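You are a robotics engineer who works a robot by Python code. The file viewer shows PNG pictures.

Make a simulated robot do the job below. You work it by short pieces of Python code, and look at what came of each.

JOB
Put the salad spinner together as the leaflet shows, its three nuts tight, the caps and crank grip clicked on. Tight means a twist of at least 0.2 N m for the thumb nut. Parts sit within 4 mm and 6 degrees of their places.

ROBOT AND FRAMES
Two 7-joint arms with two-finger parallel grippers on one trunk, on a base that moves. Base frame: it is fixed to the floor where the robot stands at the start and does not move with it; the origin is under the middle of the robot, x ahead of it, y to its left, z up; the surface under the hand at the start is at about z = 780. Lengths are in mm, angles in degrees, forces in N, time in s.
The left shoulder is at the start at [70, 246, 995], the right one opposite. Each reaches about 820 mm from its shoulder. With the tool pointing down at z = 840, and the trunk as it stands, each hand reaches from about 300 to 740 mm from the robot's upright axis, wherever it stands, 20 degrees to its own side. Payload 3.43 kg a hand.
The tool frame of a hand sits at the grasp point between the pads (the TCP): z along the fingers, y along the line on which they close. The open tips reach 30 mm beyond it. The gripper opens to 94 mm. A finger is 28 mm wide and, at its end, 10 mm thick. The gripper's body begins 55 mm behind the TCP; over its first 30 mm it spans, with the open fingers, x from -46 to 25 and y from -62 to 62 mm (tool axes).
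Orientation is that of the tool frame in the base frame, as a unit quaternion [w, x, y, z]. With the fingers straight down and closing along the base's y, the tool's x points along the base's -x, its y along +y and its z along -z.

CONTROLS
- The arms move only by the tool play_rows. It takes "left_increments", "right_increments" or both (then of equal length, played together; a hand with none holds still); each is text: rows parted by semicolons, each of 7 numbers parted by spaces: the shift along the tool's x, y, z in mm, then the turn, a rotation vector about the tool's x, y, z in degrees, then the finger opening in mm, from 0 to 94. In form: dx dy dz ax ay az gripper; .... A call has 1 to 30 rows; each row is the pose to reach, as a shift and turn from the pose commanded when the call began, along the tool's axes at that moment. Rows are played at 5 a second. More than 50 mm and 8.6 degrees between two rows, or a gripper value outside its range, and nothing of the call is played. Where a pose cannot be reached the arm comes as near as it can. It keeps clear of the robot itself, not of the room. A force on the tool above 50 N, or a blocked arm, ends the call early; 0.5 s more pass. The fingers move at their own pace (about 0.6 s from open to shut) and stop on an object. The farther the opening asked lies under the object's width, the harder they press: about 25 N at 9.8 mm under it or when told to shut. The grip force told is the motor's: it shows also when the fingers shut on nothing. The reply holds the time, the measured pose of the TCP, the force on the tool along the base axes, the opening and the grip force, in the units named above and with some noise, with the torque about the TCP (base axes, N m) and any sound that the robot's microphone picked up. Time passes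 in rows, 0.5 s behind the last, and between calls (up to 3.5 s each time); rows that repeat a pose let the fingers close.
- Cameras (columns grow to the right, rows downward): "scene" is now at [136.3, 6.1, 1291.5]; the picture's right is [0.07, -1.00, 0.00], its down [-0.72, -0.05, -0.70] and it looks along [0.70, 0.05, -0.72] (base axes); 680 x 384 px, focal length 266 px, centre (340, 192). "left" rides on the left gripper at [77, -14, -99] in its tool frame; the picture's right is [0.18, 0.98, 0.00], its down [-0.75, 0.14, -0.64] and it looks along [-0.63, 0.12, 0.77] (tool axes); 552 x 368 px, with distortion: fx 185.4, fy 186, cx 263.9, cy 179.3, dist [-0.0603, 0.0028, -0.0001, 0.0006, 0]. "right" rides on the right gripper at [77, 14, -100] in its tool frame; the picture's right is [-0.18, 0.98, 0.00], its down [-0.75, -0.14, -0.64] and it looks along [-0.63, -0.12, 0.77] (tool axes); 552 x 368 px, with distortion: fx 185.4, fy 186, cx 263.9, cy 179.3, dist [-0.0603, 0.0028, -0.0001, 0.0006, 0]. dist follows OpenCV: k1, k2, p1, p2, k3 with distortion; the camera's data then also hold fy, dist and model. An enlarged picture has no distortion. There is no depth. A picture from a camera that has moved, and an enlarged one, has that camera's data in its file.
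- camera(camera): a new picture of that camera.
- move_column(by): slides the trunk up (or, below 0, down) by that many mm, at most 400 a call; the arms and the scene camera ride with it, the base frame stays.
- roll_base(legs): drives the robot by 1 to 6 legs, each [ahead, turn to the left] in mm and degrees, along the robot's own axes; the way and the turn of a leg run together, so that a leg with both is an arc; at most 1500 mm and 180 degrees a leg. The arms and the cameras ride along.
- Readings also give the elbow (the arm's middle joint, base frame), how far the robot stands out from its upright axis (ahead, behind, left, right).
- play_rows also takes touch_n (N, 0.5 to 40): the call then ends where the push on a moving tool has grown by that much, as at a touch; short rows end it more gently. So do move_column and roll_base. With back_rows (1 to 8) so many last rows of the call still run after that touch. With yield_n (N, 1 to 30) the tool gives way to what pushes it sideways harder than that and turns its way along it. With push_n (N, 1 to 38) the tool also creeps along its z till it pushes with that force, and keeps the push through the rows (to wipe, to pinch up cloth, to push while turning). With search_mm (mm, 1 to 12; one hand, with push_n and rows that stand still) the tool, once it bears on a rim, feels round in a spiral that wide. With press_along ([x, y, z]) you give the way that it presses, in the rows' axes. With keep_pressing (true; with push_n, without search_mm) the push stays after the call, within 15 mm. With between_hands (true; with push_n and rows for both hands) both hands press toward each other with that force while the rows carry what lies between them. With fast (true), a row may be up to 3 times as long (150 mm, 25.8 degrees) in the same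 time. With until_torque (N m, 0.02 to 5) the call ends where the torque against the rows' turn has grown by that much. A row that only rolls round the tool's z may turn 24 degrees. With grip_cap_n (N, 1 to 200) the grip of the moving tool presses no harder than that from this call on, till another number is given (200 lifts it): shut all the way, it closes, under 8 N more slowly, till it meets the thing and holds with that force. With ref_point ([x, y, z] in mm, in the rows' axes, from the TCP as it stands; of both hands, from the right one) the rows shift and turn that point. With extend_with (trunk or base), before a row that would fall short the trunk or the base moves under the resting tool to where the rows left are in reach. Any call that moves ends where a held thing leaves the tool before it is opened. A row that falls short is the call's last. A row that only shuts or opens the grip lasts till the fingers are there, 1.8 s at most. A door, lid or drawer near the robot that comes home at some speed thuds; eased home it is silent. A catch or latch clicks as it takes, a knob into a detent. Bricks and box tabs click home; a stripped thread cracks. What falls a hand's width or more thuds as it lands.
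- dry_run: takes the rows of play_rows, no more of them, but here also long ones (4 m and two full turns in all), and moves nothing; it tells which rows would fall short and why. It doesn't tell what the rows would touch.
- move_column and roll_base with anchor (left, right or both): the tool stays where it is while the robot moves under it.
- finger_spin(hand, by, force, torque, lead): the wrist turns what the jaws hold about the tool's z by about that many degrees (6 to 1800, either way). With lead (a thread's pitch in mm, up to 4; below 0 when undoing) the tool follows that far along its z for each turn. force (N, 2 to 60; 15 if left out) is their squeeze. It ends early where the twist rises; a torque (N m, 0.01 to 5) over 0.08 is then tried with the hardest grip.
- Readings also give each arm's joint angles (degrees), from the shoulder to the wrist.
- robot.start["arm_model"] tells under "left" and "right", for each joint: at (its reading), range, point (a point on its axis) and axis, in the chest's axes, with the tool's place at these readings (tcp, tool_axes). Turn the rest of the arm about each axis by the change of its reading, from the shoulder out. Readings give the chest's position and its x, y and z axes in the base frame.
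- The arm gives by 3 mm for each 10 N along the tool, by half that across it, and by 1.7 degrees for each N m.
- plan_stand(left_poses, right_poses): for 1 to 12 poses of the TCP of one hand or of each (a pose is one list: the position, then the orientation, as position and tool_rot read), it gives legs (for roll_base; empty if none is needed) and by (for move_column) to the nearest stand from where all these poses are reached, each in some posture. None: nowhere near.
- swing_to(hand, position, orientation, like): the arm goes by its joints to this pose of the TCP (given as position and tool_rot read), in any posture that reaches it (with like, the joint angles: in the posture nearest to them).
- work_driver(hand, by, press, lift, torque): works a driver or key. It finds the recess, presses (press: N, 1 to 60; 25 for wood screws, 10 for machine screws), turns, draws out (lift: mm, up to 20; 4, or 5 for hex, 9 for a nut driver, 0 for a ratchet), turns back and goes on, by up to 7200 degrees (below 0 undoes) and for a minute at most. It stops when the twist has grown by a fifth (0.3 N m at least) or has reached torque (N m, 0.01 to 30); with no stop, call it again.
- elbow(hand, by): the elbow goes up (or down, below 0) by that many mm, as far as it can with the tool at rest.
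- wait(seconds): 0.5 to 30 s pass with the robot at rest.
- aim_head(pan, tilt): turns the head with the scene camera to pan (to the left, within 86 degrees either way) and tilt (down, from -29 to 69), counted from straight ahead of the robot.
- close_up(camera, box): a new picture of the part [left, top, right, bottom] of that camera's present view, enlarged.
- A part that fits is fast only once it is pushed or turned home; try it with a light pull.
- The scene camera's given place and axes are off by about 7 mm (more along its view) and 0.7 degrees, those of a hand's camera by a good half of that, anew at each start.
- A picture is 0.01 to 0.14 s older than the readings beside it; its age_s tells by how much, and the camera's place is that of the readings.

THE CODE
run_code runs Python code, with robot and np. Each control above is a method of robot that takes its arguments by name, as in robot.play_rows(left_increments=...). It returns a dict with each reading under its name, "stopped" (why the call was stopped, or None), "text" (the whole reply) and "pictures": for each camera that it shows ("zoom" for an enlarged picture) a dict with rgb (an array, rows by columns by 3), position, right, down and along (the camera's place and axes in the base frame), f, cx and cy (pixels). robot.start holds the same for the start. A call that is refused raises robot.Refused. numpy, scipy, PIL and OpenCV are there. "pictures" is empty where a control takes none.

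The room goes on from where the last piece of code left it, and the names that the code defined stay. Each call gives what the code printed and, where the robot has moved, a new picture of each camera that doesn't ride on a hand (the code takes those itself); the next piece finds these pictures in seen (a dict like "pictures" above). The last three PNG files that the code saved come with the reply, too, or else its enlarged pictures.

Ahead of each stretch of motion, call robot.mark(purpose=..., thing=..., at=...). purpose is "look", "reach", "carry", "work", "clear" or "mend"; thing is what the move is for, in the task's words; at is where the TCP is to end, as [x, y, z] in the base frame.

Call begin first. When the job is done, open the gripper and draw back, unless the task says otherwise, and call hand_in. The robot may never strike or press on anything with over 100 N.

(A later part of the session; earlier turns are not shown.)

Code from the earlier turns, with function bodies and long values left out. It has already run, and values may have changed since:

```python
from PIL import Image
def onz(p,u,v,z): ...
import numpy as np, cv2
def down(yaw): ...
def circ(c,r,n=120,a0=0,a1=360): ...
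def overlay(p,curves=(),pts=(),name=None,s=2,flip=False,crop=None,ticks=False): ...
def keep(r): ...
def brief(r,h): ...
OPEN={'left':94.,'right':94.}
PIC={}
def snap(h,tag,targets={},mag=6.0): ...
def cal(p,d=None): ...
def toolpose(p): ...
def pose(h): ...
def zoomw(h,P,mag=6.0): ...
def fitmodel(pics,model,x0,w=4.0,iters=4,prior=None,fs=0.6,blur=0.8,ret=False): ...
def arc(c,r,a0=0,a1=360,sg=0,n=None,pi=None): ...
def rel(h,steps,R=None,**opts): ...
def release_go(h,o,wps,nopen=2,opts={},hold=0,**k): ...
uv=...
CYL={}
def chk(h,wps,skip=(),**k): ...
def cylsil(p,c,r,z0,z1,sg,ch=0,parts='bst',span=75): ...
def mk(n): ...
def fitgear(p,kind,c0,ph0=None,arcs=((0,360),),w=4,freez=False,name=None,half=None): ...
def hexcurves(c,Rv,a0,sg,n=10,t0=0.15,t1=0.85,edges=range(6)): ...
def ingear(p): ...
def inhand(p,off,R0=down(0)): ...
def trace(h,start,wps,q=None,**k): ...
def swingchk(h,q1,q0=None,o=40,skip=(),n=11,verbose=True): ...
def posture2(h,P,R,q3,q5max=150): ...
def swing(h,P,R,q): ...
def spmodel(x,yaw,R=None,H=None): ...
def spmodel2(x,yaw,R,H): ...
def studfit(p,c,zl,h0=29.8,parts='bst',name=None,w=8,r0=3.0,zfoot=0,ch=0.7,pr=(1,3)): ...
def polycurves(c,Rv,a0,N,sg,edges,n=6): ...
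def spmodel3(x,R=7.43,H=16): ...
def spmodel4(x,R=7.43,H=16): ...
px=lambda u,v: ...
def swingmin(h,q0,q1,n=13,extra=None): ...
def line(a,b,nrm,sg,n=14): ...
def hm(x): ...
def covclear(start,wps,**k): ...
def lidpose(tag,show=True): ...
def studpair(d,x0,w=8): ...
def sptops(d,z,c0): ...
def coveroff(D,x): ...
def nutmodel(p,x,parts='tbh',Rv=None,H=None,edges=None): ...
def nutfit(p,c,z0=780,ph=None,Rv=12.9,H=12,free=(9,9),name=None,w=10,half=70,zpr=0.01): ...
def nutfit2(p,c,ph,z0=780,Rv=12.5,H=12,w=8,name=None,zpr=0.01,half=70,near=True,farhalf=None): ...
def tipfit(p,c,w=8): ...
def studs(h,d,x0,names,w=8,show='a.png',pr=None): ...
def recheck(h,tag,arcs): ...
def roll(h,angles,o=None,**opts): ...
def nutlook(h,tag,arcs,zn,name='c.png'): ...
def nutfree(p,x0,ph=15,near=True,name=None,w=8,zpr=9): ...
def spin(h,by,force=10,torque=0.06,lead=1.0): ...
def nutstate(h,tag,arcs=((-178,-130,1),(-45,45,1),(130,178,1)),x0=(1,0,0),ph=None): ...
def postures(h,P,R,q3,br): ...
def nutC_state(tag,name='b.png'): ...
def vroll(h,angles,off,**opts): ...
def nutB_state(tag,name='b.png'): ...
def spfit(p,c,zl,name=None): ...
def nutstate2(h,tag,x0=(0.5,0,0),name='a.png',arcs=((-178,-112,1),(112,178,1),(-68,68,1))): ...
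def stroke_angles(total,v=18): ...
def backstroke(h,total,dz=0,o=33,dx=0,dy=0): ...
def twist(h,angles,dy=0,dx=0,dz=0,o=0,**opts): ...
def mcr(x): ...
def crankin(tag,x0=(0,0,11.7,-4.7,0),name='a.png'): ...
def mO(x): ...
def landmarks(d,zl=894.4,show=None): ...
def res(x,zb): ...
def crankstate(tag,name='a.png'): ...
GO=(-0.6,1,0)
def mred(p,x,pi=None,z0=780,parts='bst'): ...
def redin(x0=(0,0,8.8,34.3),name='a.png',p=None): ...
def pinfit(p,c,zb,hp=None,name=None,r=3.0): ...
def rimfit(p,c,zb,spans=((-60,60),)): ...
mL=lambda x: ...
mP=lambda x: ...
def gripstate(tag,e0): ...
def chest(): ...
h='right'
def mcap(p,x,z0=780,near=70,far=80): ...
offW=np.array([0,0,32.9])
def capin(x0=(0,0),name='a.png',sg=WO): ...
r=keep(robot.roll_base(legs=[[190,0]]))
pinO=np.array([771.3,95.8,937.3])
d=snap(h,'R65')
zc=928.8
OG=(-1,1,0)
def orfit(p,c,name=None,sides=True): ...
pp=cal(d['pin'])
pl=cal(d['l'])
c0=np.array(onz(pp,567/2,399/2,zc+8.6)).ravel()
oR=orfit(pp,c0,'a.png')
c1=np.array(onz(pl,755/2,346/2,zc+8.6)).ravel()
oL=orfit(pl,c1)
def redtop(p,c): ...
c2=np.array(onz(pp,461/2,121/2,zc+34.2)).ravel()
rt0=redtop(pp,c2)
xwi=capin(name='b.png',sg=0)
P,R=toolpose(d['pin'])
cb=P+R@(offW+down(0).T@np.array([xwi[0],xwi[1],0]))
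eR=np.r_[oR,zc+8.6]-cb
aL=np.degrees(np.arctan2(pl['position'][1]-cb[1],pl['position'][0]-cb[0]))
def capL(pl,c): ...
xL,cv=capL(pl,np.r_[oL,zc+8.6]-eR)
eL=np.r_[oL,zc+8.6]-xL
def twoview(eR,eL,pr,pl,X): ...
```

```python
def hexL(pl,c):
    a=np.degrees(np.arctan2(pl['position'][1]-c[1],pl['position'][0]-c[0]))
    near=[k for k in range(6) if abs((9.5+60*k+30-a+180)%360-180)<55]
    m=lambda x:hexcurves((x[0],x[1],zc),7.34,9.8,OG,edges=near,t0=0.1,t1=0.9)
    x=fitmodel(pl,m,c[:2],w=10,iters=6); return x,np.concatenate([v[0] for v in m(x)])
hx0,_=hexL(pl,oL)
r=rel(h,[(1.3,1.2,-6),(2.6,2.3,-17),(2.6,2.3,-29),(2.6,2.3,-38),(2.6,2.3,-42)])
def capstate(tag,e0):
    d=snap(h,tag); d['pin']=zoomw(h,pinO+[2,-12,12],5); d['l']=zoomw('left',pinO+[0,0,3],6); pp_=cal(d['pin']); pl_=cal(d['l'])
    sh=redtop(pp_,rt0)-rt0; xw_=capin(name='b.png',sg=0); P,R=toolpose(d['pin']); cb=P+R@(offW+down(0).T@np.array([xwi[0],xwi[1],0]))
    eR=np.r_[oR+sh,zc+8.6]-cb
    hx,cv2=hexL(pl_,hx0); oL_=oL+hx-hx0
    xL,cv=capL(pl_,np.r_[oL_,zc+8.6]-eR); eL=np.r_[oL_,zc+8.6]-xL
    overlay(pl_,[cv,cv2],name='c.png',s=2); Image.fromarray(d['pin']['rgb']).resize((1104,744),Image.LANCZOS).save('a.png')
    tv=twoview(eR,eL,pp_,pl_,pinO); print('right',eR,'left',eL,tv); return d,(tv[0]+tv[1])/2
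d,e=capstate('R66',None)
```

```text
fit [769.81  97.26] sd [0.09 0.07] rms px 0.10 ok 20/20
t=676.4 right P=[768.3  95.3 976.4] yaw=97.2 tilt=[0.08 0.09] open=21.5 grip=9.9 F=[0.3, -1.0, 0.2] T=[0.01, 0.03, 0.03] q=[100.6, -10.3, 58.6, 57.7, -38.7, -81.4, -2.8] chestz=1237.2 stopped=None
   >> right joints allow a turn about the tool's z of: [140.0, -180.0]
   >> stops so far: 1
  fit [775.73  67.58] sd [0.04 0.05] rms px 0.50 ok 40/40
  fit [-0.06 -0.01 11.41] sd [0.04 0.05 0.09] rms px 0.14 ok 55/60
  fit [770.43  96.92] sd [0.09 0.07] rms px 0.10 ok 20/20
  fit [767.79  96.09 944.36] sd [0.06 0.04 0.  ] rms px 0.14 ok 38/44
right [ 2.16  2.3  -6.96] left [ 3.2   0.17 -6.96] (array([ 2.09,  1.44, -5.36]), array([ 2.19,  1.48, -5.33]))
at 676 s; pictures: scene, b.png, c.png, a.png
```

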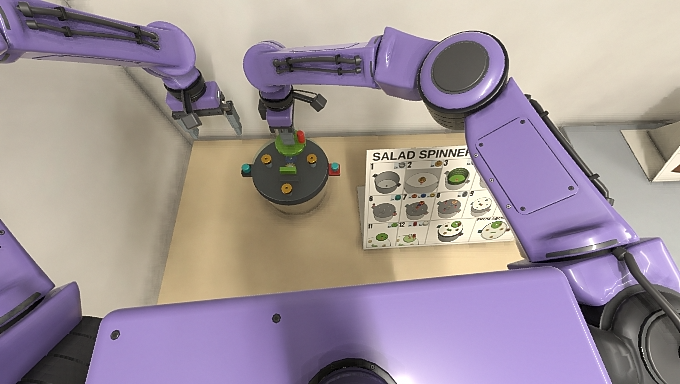

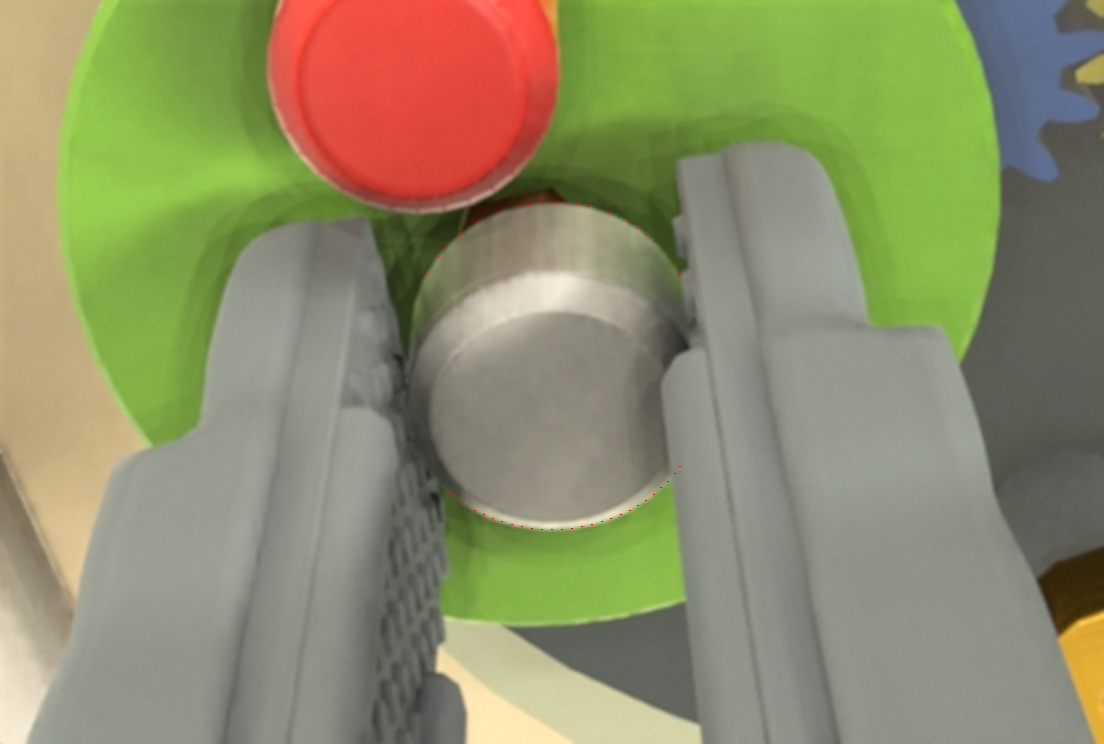

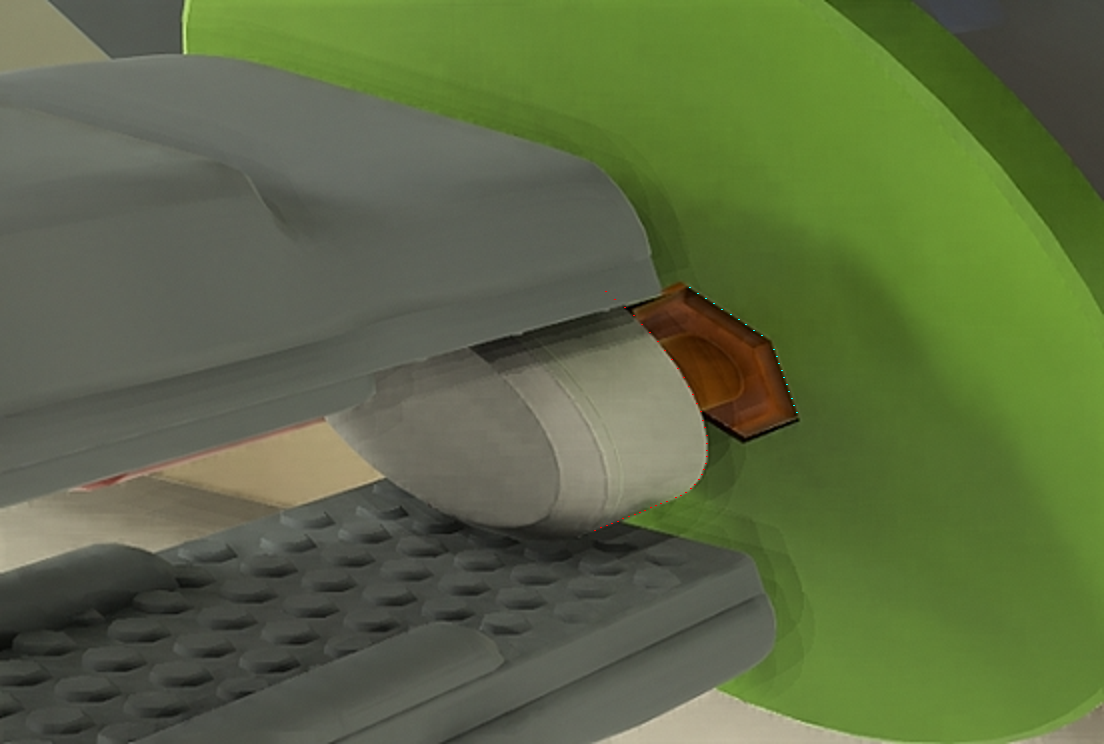

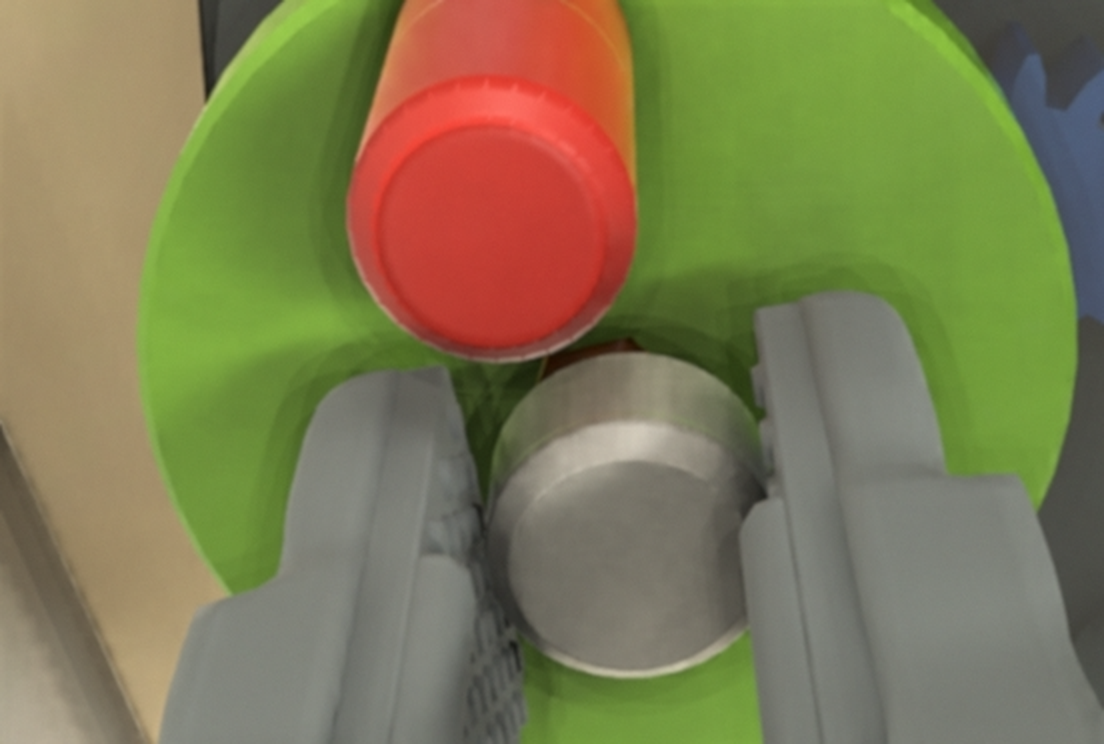

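```python
r=rel(h,[(1.4,1.0,-1.5),(2.1,1.45,-3.3)])
d,e=capstate('R67',None)
```

```text
t=677.1 right P=[770.6  96.7 972.7] yaw=97.2 tilt=[0.08 0.09] open=21.5 grip=9.7 F=[-0.7, -0.8, 0.0] T=[0.02, -0.02, 0.01] q=[99.9, -11.0, 58.4, 56.3, -38.7, -81.4, -3.3] chestz=1237.2 stopped=None
   >> right joints allow a turn about the tool's z of: [140.0, -180.0]
   >> stops so far: 1
  fit [776.53  67.8 ] sd [0.04 0.04] rms px 0.46 ok 40/40
  fit [-0.06 -0.01 11.42] sd [0.04 0.05 0.09] rms px 0.13 ok 57/60
  fit [770.37  97.14] sd [0.12 0.08] rms px 0.13 ok 16/20
  fit [770.4   97.01 939.47] sd [0.06 0.04 0.  ] rms px 0.26 ok 42/44
right [ 0.13  0.14 -2.07] left [ 0.53 -0.53 -2.07] (array([ 0.12, -0.14, -1.56]), array([ 0.2 , -0.1 , -1.54]))
at 677 s; pictures: scene, b.png, c.png, a.png
```

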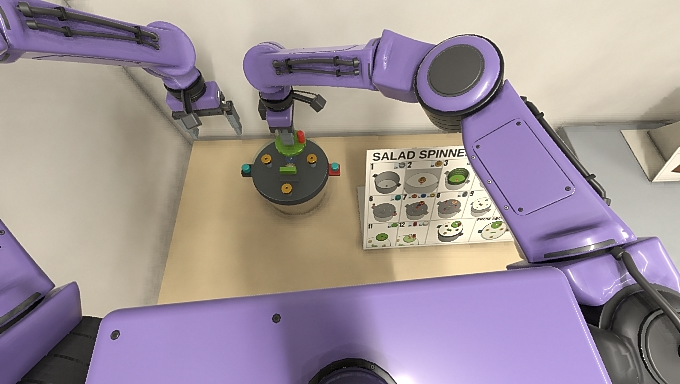

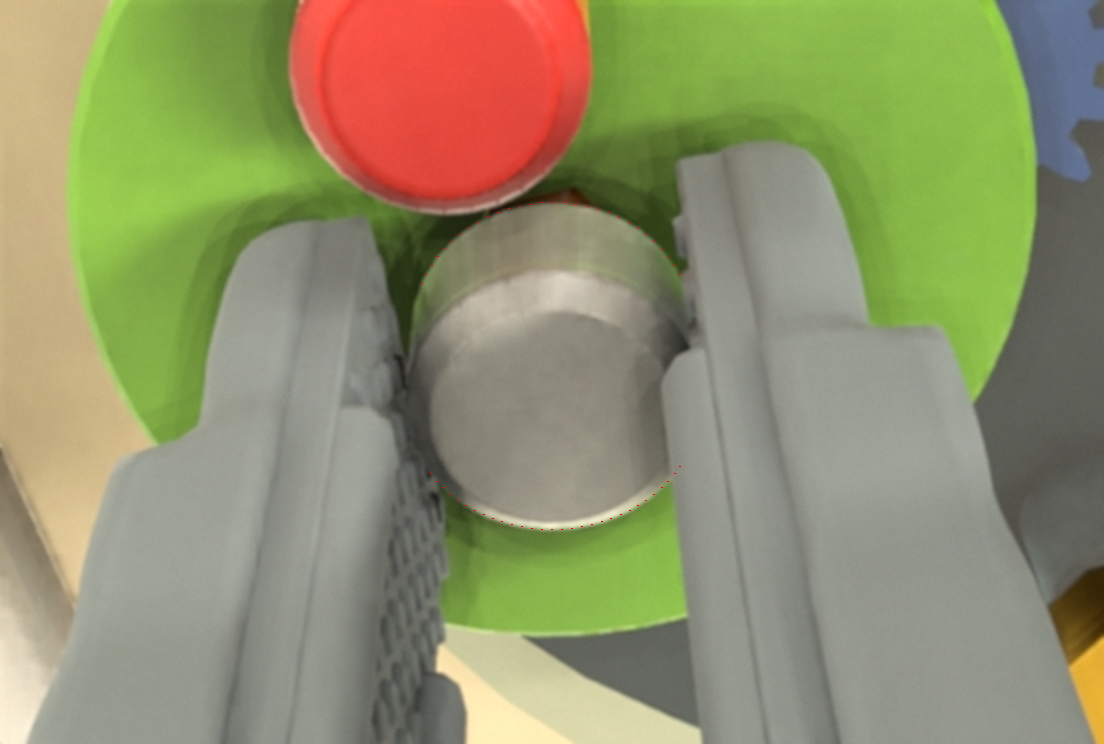

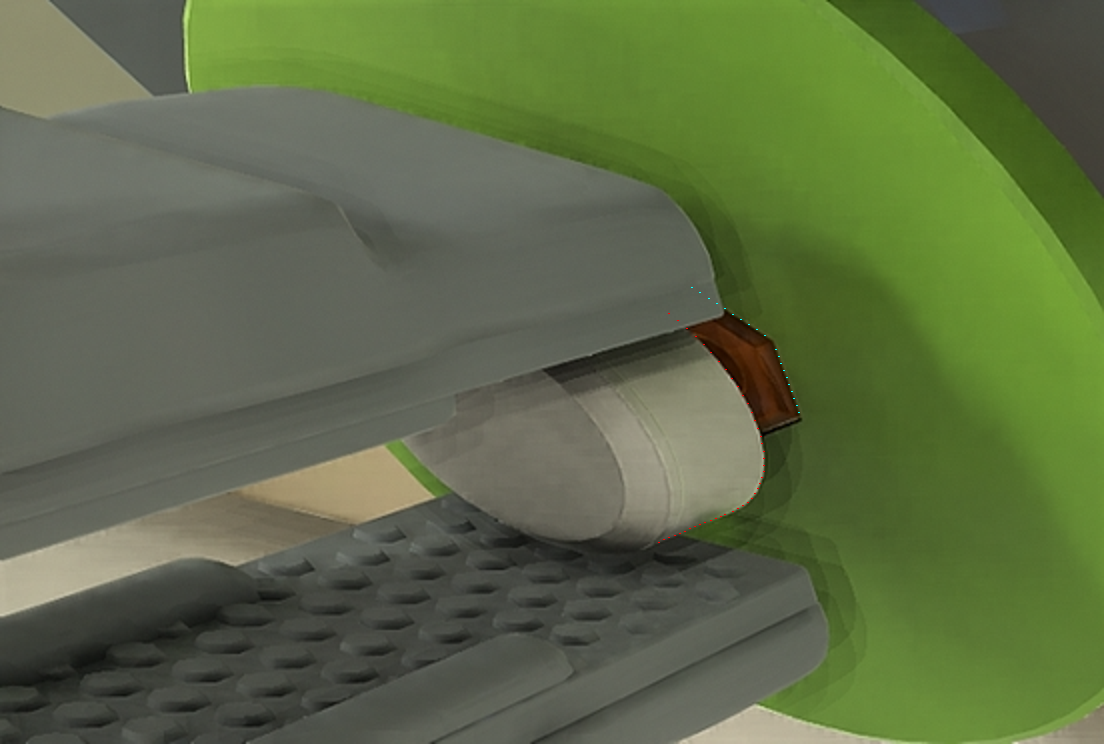

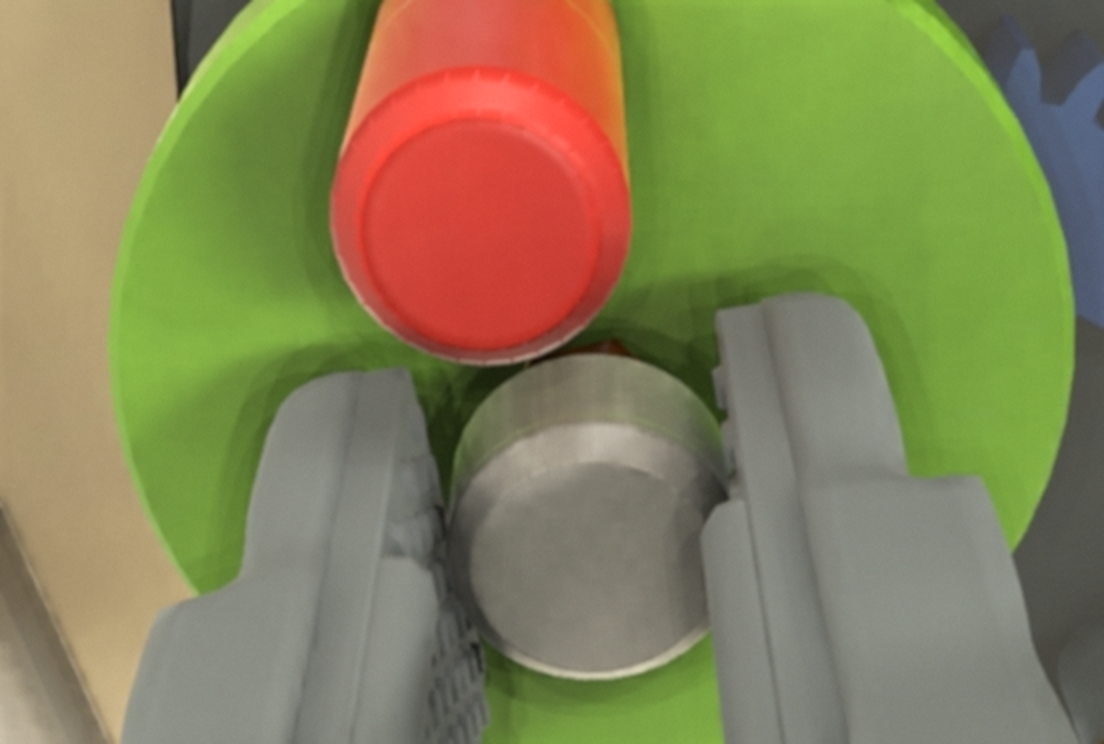

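```python
robot.mark(purpose='work',thing='white cap (press home)',at=[770.7,96.6,962])
r=roll(h,[0]*12,push_n=8,yield_n=1.5,grip_cap_n=16)
d,e=capstate('R68',None)
```

```text
t=679.7 right P=[771.9  96.9 963.9] yaw=97.2 tilt=[0.4  0.11] open=21.1 grip=14.1 F=[1.3, -0.3, 7.1] T=[-0.01, -0.03, 0.0] q=[98.7, -11.6, 57.7, 55.2, -39.2, -80.5, -4.0] chestz=1237.6 stopped=None
   >> left_mean force: [-0.05, 0.15, -0.12]
   >> right_mean force: [0.15, -0.81, 5.14]
   >> right joints allow a turn about the tool's z of: [140.0, -180.0]
   >> stops so far: 1
  fit [776.2   67.04] sd [0.03 0.04] rms px 0.39 ok 40/40
  fit [-0.03  0.02 11.38] sd [0.09 0.07 0.14] rms px 0.17 ok 49/60
  fit [768.48  97.27] sd [0.19 0.14] rms px 0.44 ok 10/20
  fit [770.35  96.91 930.14] sd [0.07 0.05 0.  ] rms px 0.16 ok 44/44
right [-0.09 -0.11  7.26] left [-1.31 -0.29  7.26] (array([-0.09, -0.09,  7.22]), array([-1.11, -0.55,  6.94]))
at 680 s; pictures: scene, b.png, c.png, a.png
```

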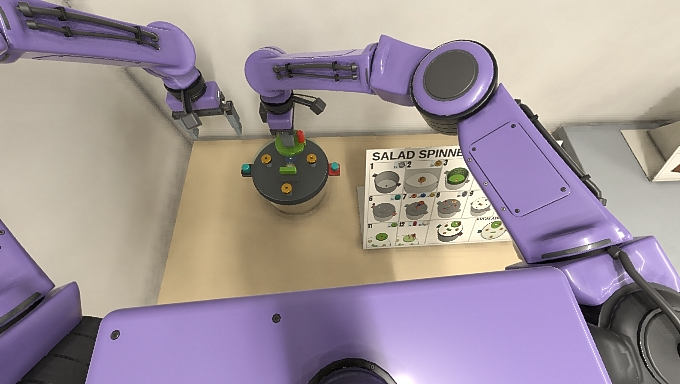

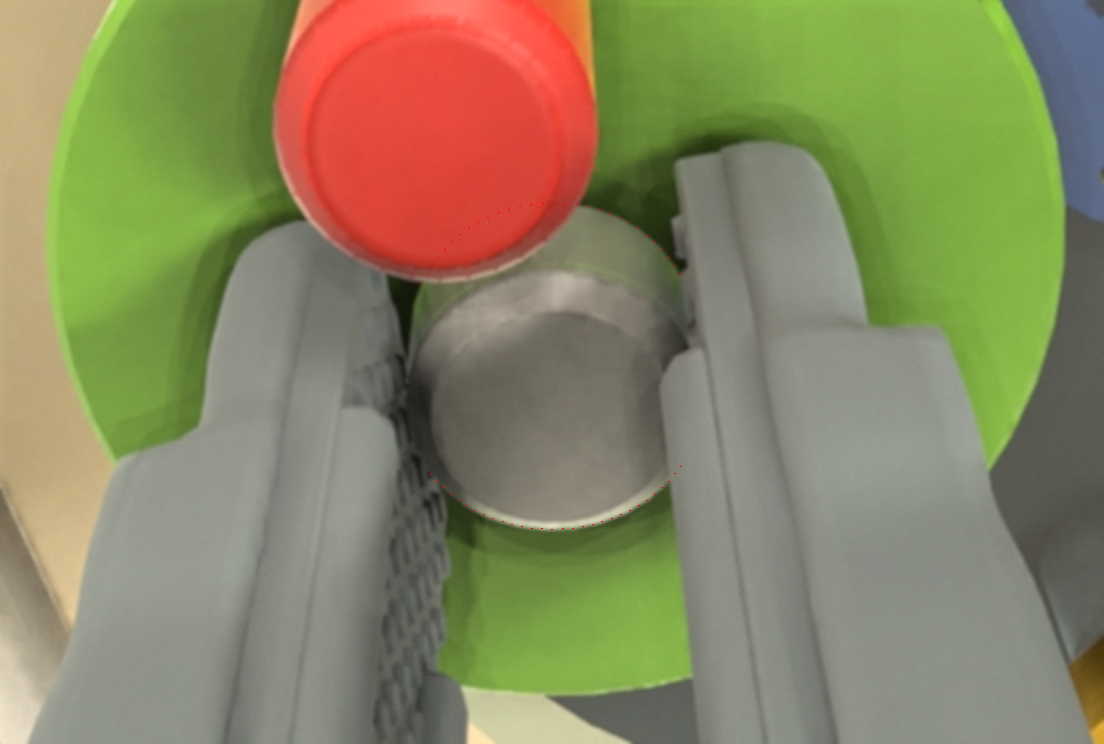

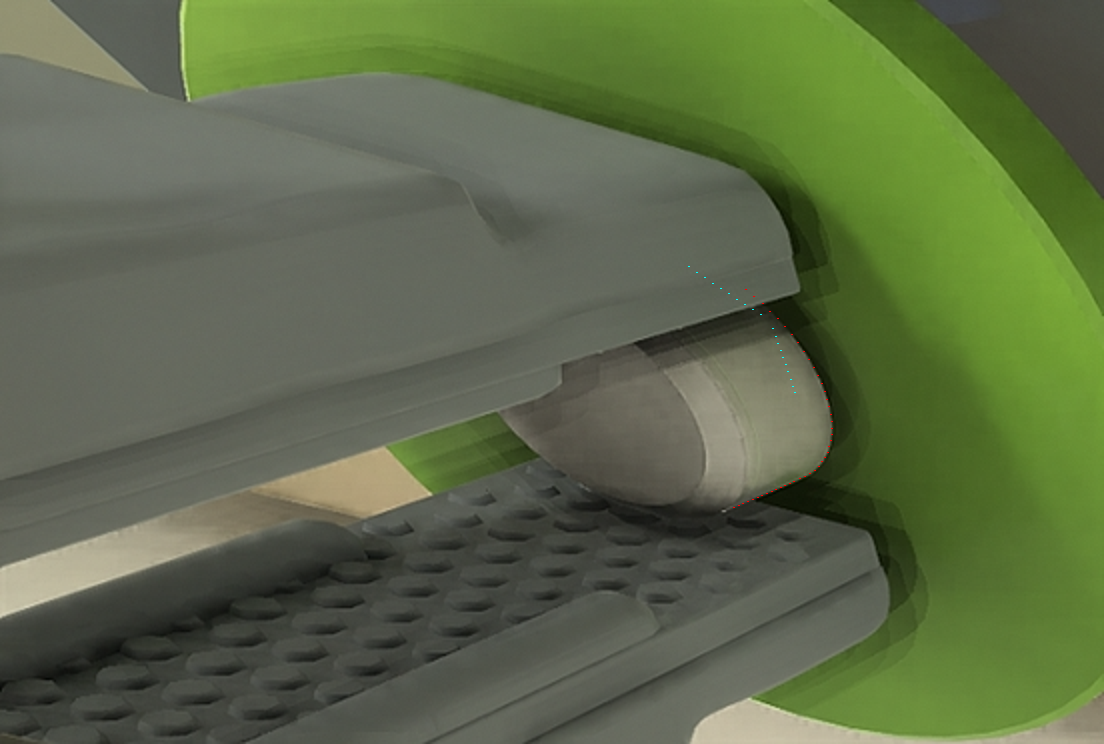

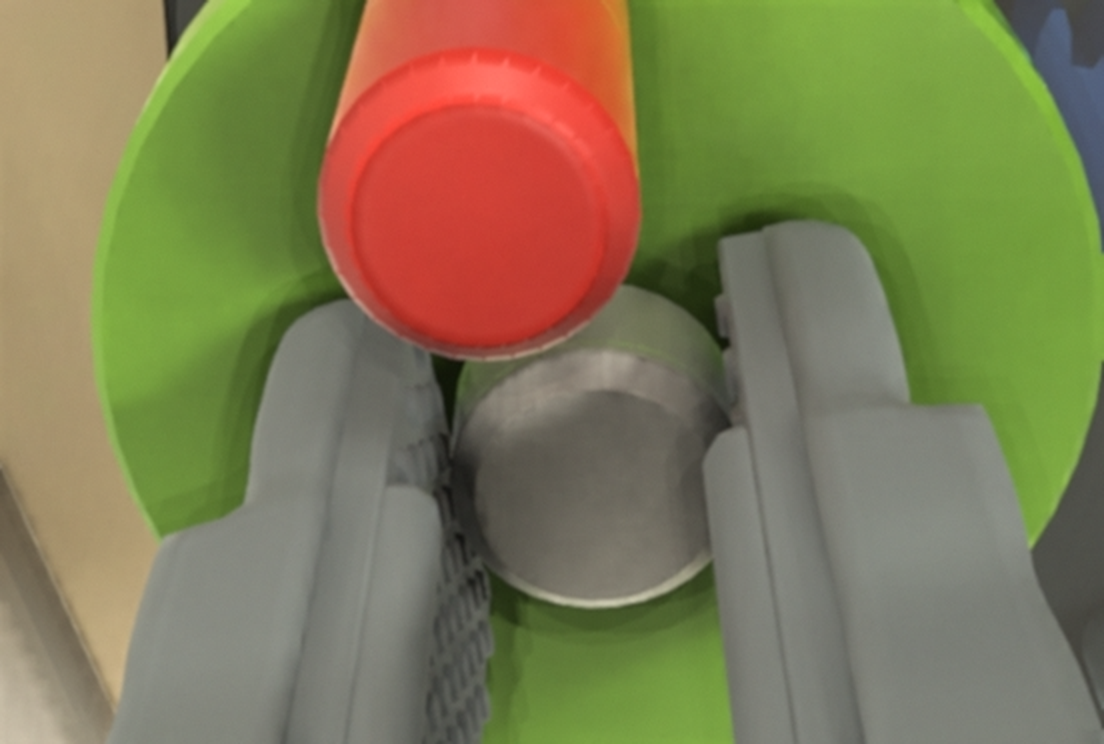

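```python
r=roll(h,[0]*8,push_n=13,grip_cap_n=25)
d,e=capstate('R69',None)
```

```text
t=681.7 right P=[770.8  96.1 961.4] yaw=97.4 tilt=[0.47 0.19] open=21.1 grip=24.3 F=[1.1, -1.2, 11.6] T=[-0.06, 0.05, 0.02] q=[98.7, -11.6, 57.5, 55.3, -39.3, -80.1, -4.1] chestz=1237.6 stopped=None
   >> left_mean force: [0.14, 0.12, 0.03]
   >> right_mean force: [0.57, -1.36, 11.74]
   >> right joints allow a turn about the tool's z of: [140.0, -180.0]
   >> heard: snap
   >> stops so far: 1
  fit [775.83  66.84] sd [0.04 0.04] rms px 0.44 ok 40/40
  fit [-0.01  0.04 11.36] sd [0.1  0.08 0.15] rms px 0.16 ok 50/60
  fit [770.25  96.71] sd [0.18 0.12] rms px 0.59 ok 14/20
  fit [770.47  96.33 928.79] sd [0.07 0.05 0.  ] rms px 0.15 ok 42/44
right [-0.17  0.07  8.61] left [ 0.35 -0.28  8.61] (array([-0.18, -0.1 ,  8.91]), array([0.11, 0.02, 8.99]))
at 682 s; pictures: scene, b.png, c.png, a.png
```

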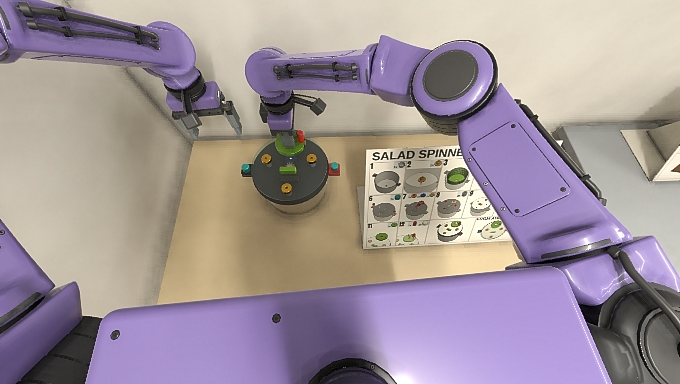

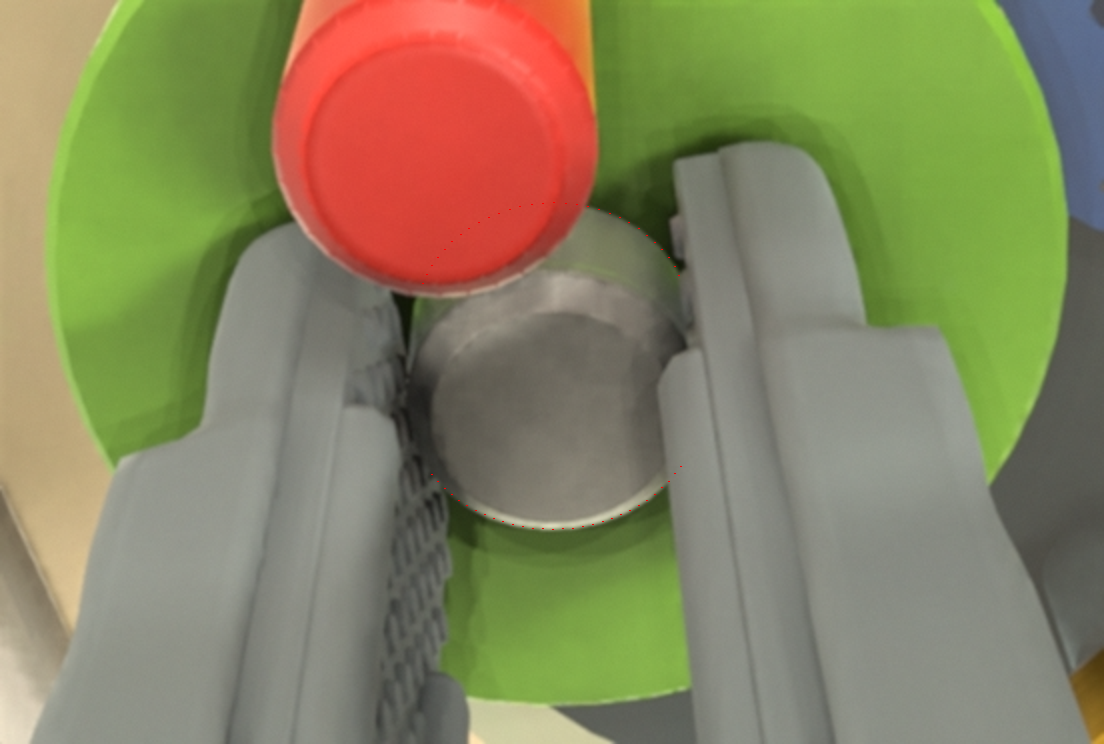

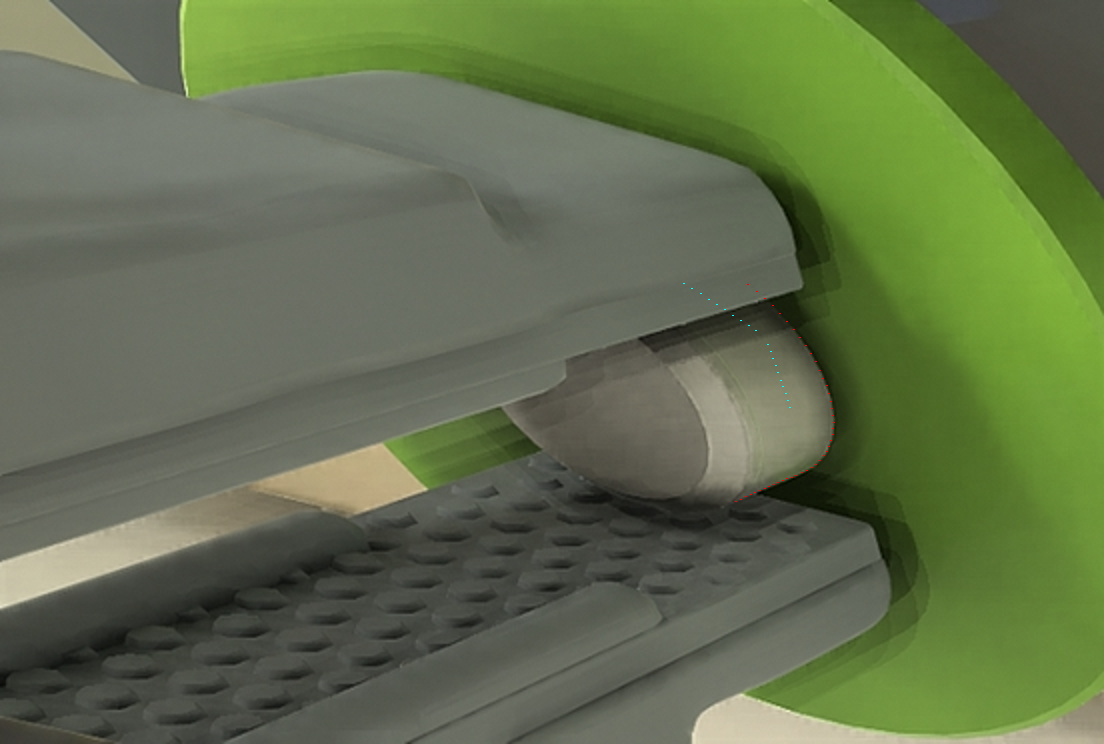

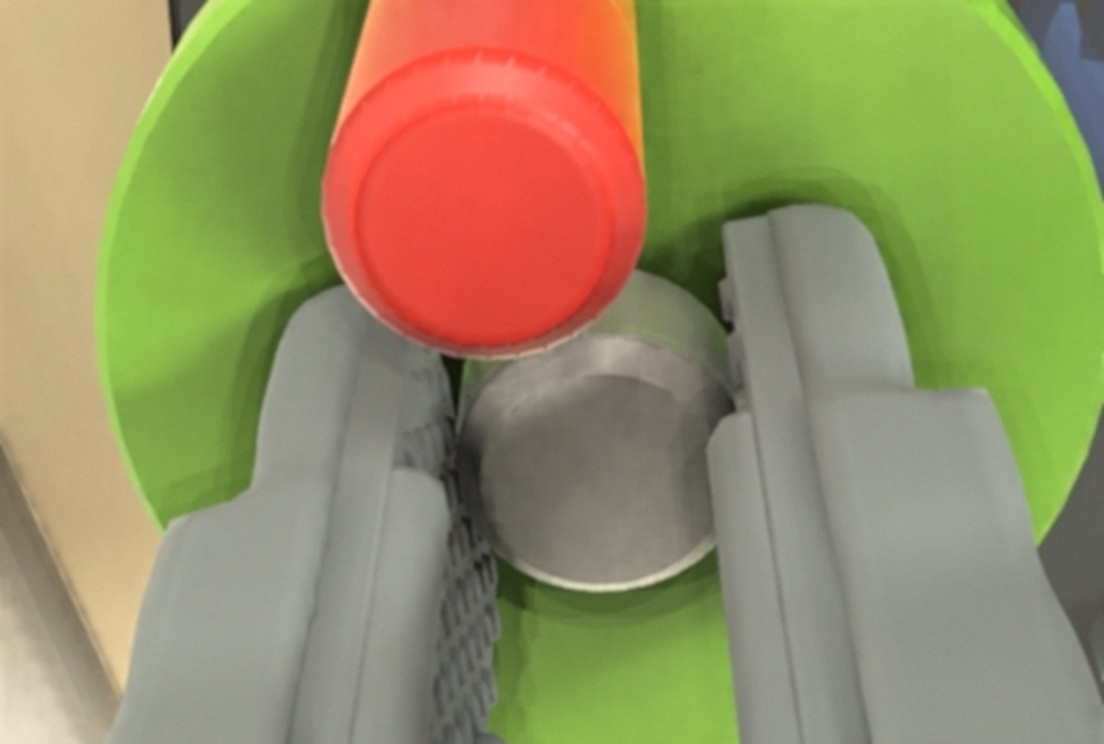

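```python
robot.mark(purpose='work',thing='white cap (light pull)',at=[770.8,96.1,963.5])
imgA=PIC['R69']['l']['rgb']
r=rel(h,[(0,0,2.5),(0,0,4.8),(0,0,6.3),(0,0,6.3),(0,0,6.3)])
d=snap(h,'R70'); d['pin']=zoomw(h,pinO+[2,-12,12],5); d['l']=zoomw('left',pinO+[0,0,3],6); xw_=capin(name='b.png',sg=0)
Image.fromarray(d['l']['rgb']).resize((1104,744),Image.LANCZOS).save('c.png')
print(redtop(cal(d['pin']),rt0),toolpose(d['pin'])[0])
```

```text
t=682.8 right P=[771.   96.2 961.9] yaw=97.2 tilt=[0.24 0.1 ] open=21.1 grip=24.3 F=[-0.6, 0.0, -2.0] T=[-0.04, -0.01, 0.02] q=[99.0, -11.5, 57.4, 55.7, -39.0, -80.2, -3.9] chestz=1237.5 stopped=None
   >> left_mean force: [0.16, 0.2, 0.09]
   >> right_mean force: [-0.09, -0.72, -1.1]
   >> right joints allow a turn about the tool's z of: [140.0, -180.0]
   >> stops so far: 1
  fit [-0.    0.05 11.35] sd [0.1  0.08 0.15] rms px 0.16 ok 48/60
  fit [776.24  67.62] sd [0.03 0.04] rms px 0.36 ok 40/40
[776.24  67.62] [770.84  96.97 962.34]
at 683 s; pictures: scene, b.png, c.png
```

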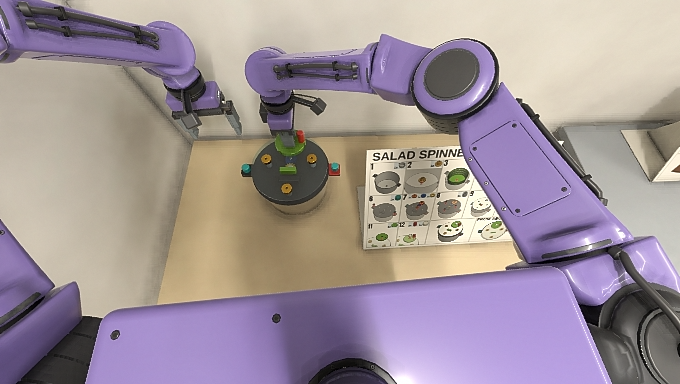

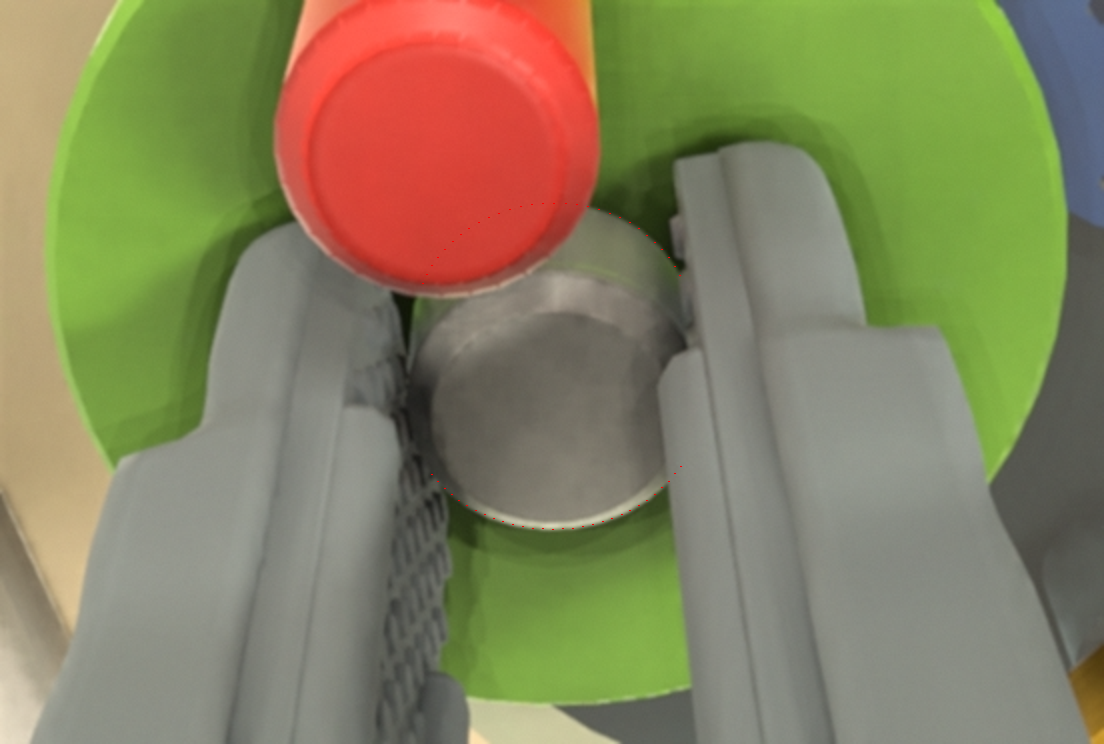

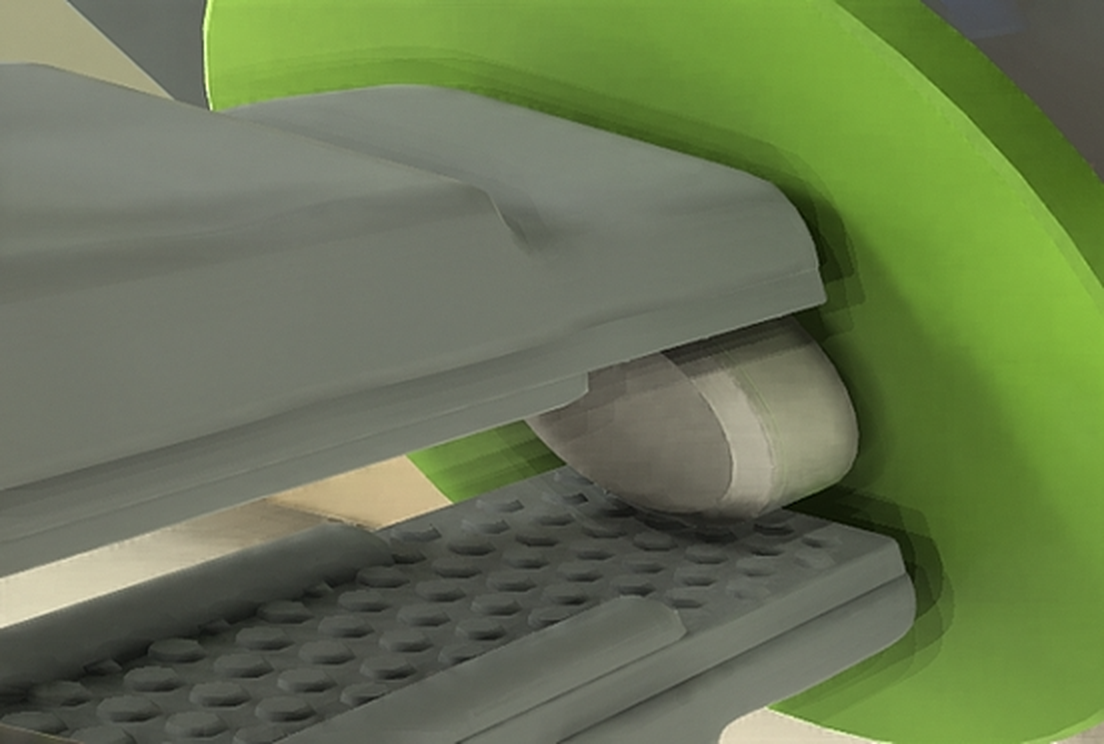

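```python
r=rel(h,[(0,0,1.7),(0,0,1.7),(0,0,1.7)])
d=snap(h,'R71'); d['pin']=zoomw(h,pinO+[2,-12,12],5); d['l']=zoomw('left',pinO+[0,0,3],6); xw_=capin(name='b.png',sg=0)
Image.fromarray(d['l']['rgb']).resize((1104,744),Image.LANCZOS).save('c.png')
print(redtop(cal(d['pin']),rt0),toolpose(d['pin'])[0])
```

```text
t=683.5 right P=[771.8  96.8 966.3] yaw=97.2 tilt=[0.31 0.18] open=21.1 grip=24.7 F=[-0.5, -1.0, -0.4] T=[-0.02, 0.03, 0.0] q=[99.3, -11.4, 57.5, 55.8, -38.8, -80.4, -3.9] chestz=1237.6 stopped=None
   >> left_mean force: [0.17, 0.16, -0.05]
   >> right_mean force: [0.02, -0.55, -1.27]
   >> right joints allow a turn about the tool's z of: [140.0, -180.0]
   >> stops so far: 1
  fit [-0.02  0.04 11.38] sd [0.1  0.08 0.15] rms px 0.15 ok 47/60
  fit [777.05  68.62] sd [0.04 0.04] rms px 0.50 ok 40/40
[777.05  68.62] [771.48  97.14 963.84]
at 684 s; pictures: scene, b.png, c.png
```

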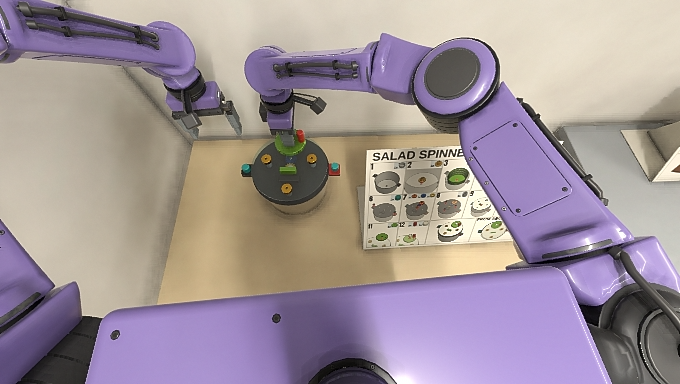

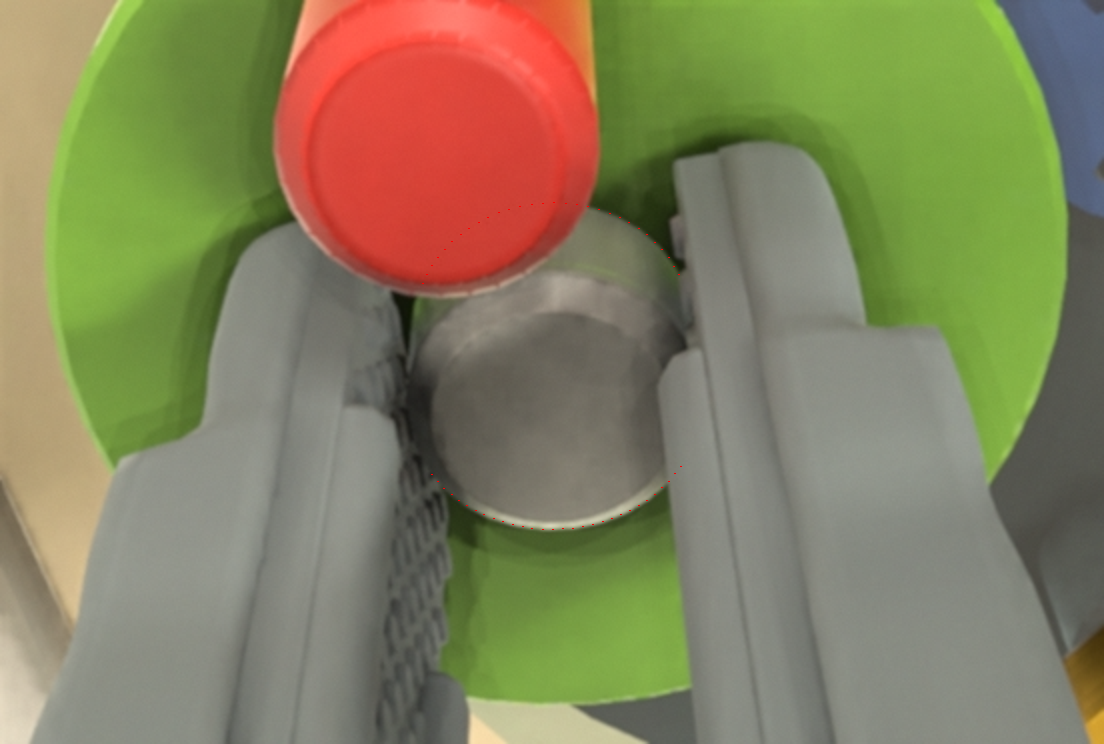

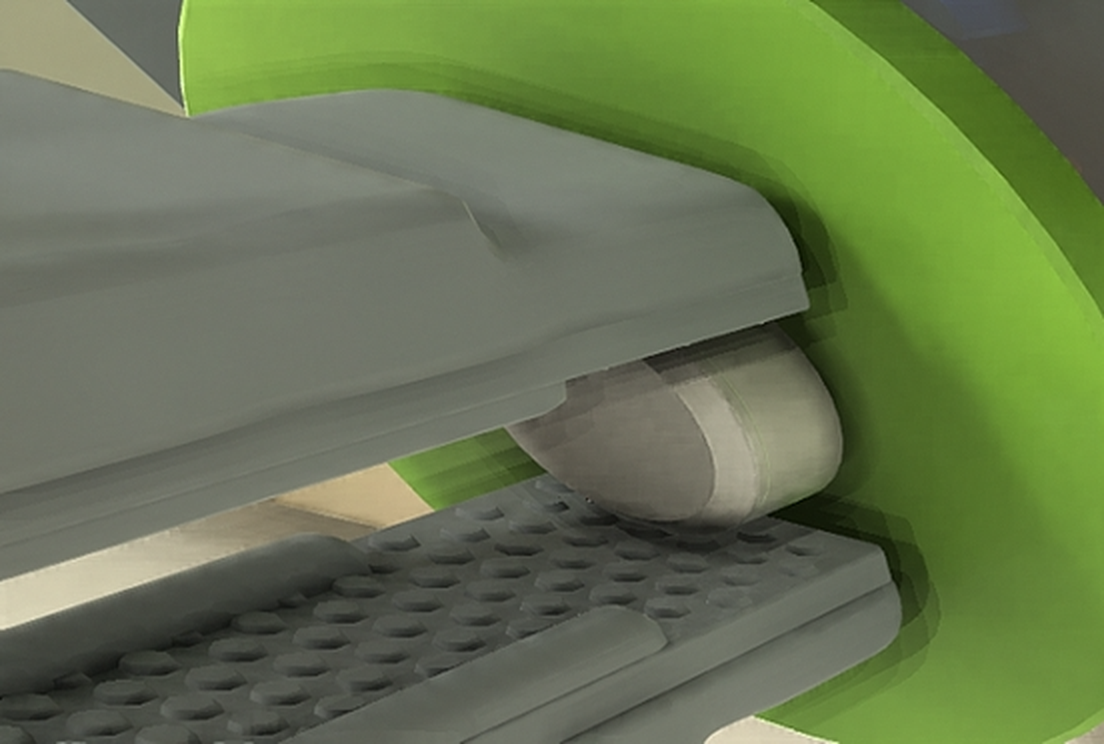

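```python
robot.mark(purpose='clear',thing='white cap',at=[780,-10,1078])
r=rel(h,[(0,0,-1.5),(0,0,-3.0),(0,0,-4.0)],touch_n=2.5)
P0,R0=pose(h); CYL['white']=(771,96.5,11,929,942)
wps=[(P0+[0,2,68],down(97),36),((780,-10,1078),down(97),60)]
OPEN[h]=32; ok=chk(h,wps,skip=('crank','orPin','orHex','orHub','white'),blend=25); OPEN[h]=0
assert ok
release_go(h,32,wps,nopen=2,blend=25)
d=snap(h,'R72'); Image.fromarray(d['base']['rgb']).resize((1104,736),Image.LANCZOS).save('a.png')
p=zoomw('left',[740,90,925],2.2); Image.fromarray(p['rgb']).resize((1104,744),Image.LANCZOS).save('b.png')
p=zoomw('scene',[706,88,900],5); Image.fromarray(p['rgb']).resize((1360,768),Image.LANCZOS).save('c.png')
```

```text
t=684.8 right P=[771.9  95.9 961.5] yaw=97.2 tilt=[0.31 0.18] open=21.1 grip=24.6 F=[-0.2, -0.4, -0.8] T=[-0.02, 0.01, 0.02] q=[99.0, -11.5, 57.3, 55.6, -38.9, -80.1, -4.1] chestz=1237.6 stopped=stopped in row 3 (right hand): the force on the tool changed by as much as was asked; the commanded pose now lies on the row's line, as far along as the tool got
   >> right joints allow a turn about the tool's z of: [130.0, -180.0]
   >> stops so far: 1
   >> stopped in row 3 (right hand): the force on the tool changed by as much as was asked; the commanded pose now lies on the row's line, as far along as the tool got
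(7, {'leaf': (103, 'cam'), 'own': 234, 'wall': 62, 'err': 0.0, 'q': array([117.,  11.,  60.,  82., -34., -86.,  -2.])}, 'every row is in reach') ('body', (58.9, 'red', 0), 'fingers', (14.0, 'red', 0))
t=687.4 right P=[ 780.7   -8.7 1078.1] yaw=97.1 tilt=[-0.08 -0.09] open=60.5 grip=0.0 F=[-0.2, -1.2, 0.9] T=[-0.04, -0.01, -0.01] q=[117.2, 11.1, 59.9, 82.2, -33.7, -85.9, -1.7] chestz=1237.0 stopped=None
   >> right joints allow a turn about the tool's z of: [190.0, -210.0]
   >> stops so far: 1
   leaflet clearance (115, 'body')
at 687 s; pictures: scene, a.png, b.png, c.png
```

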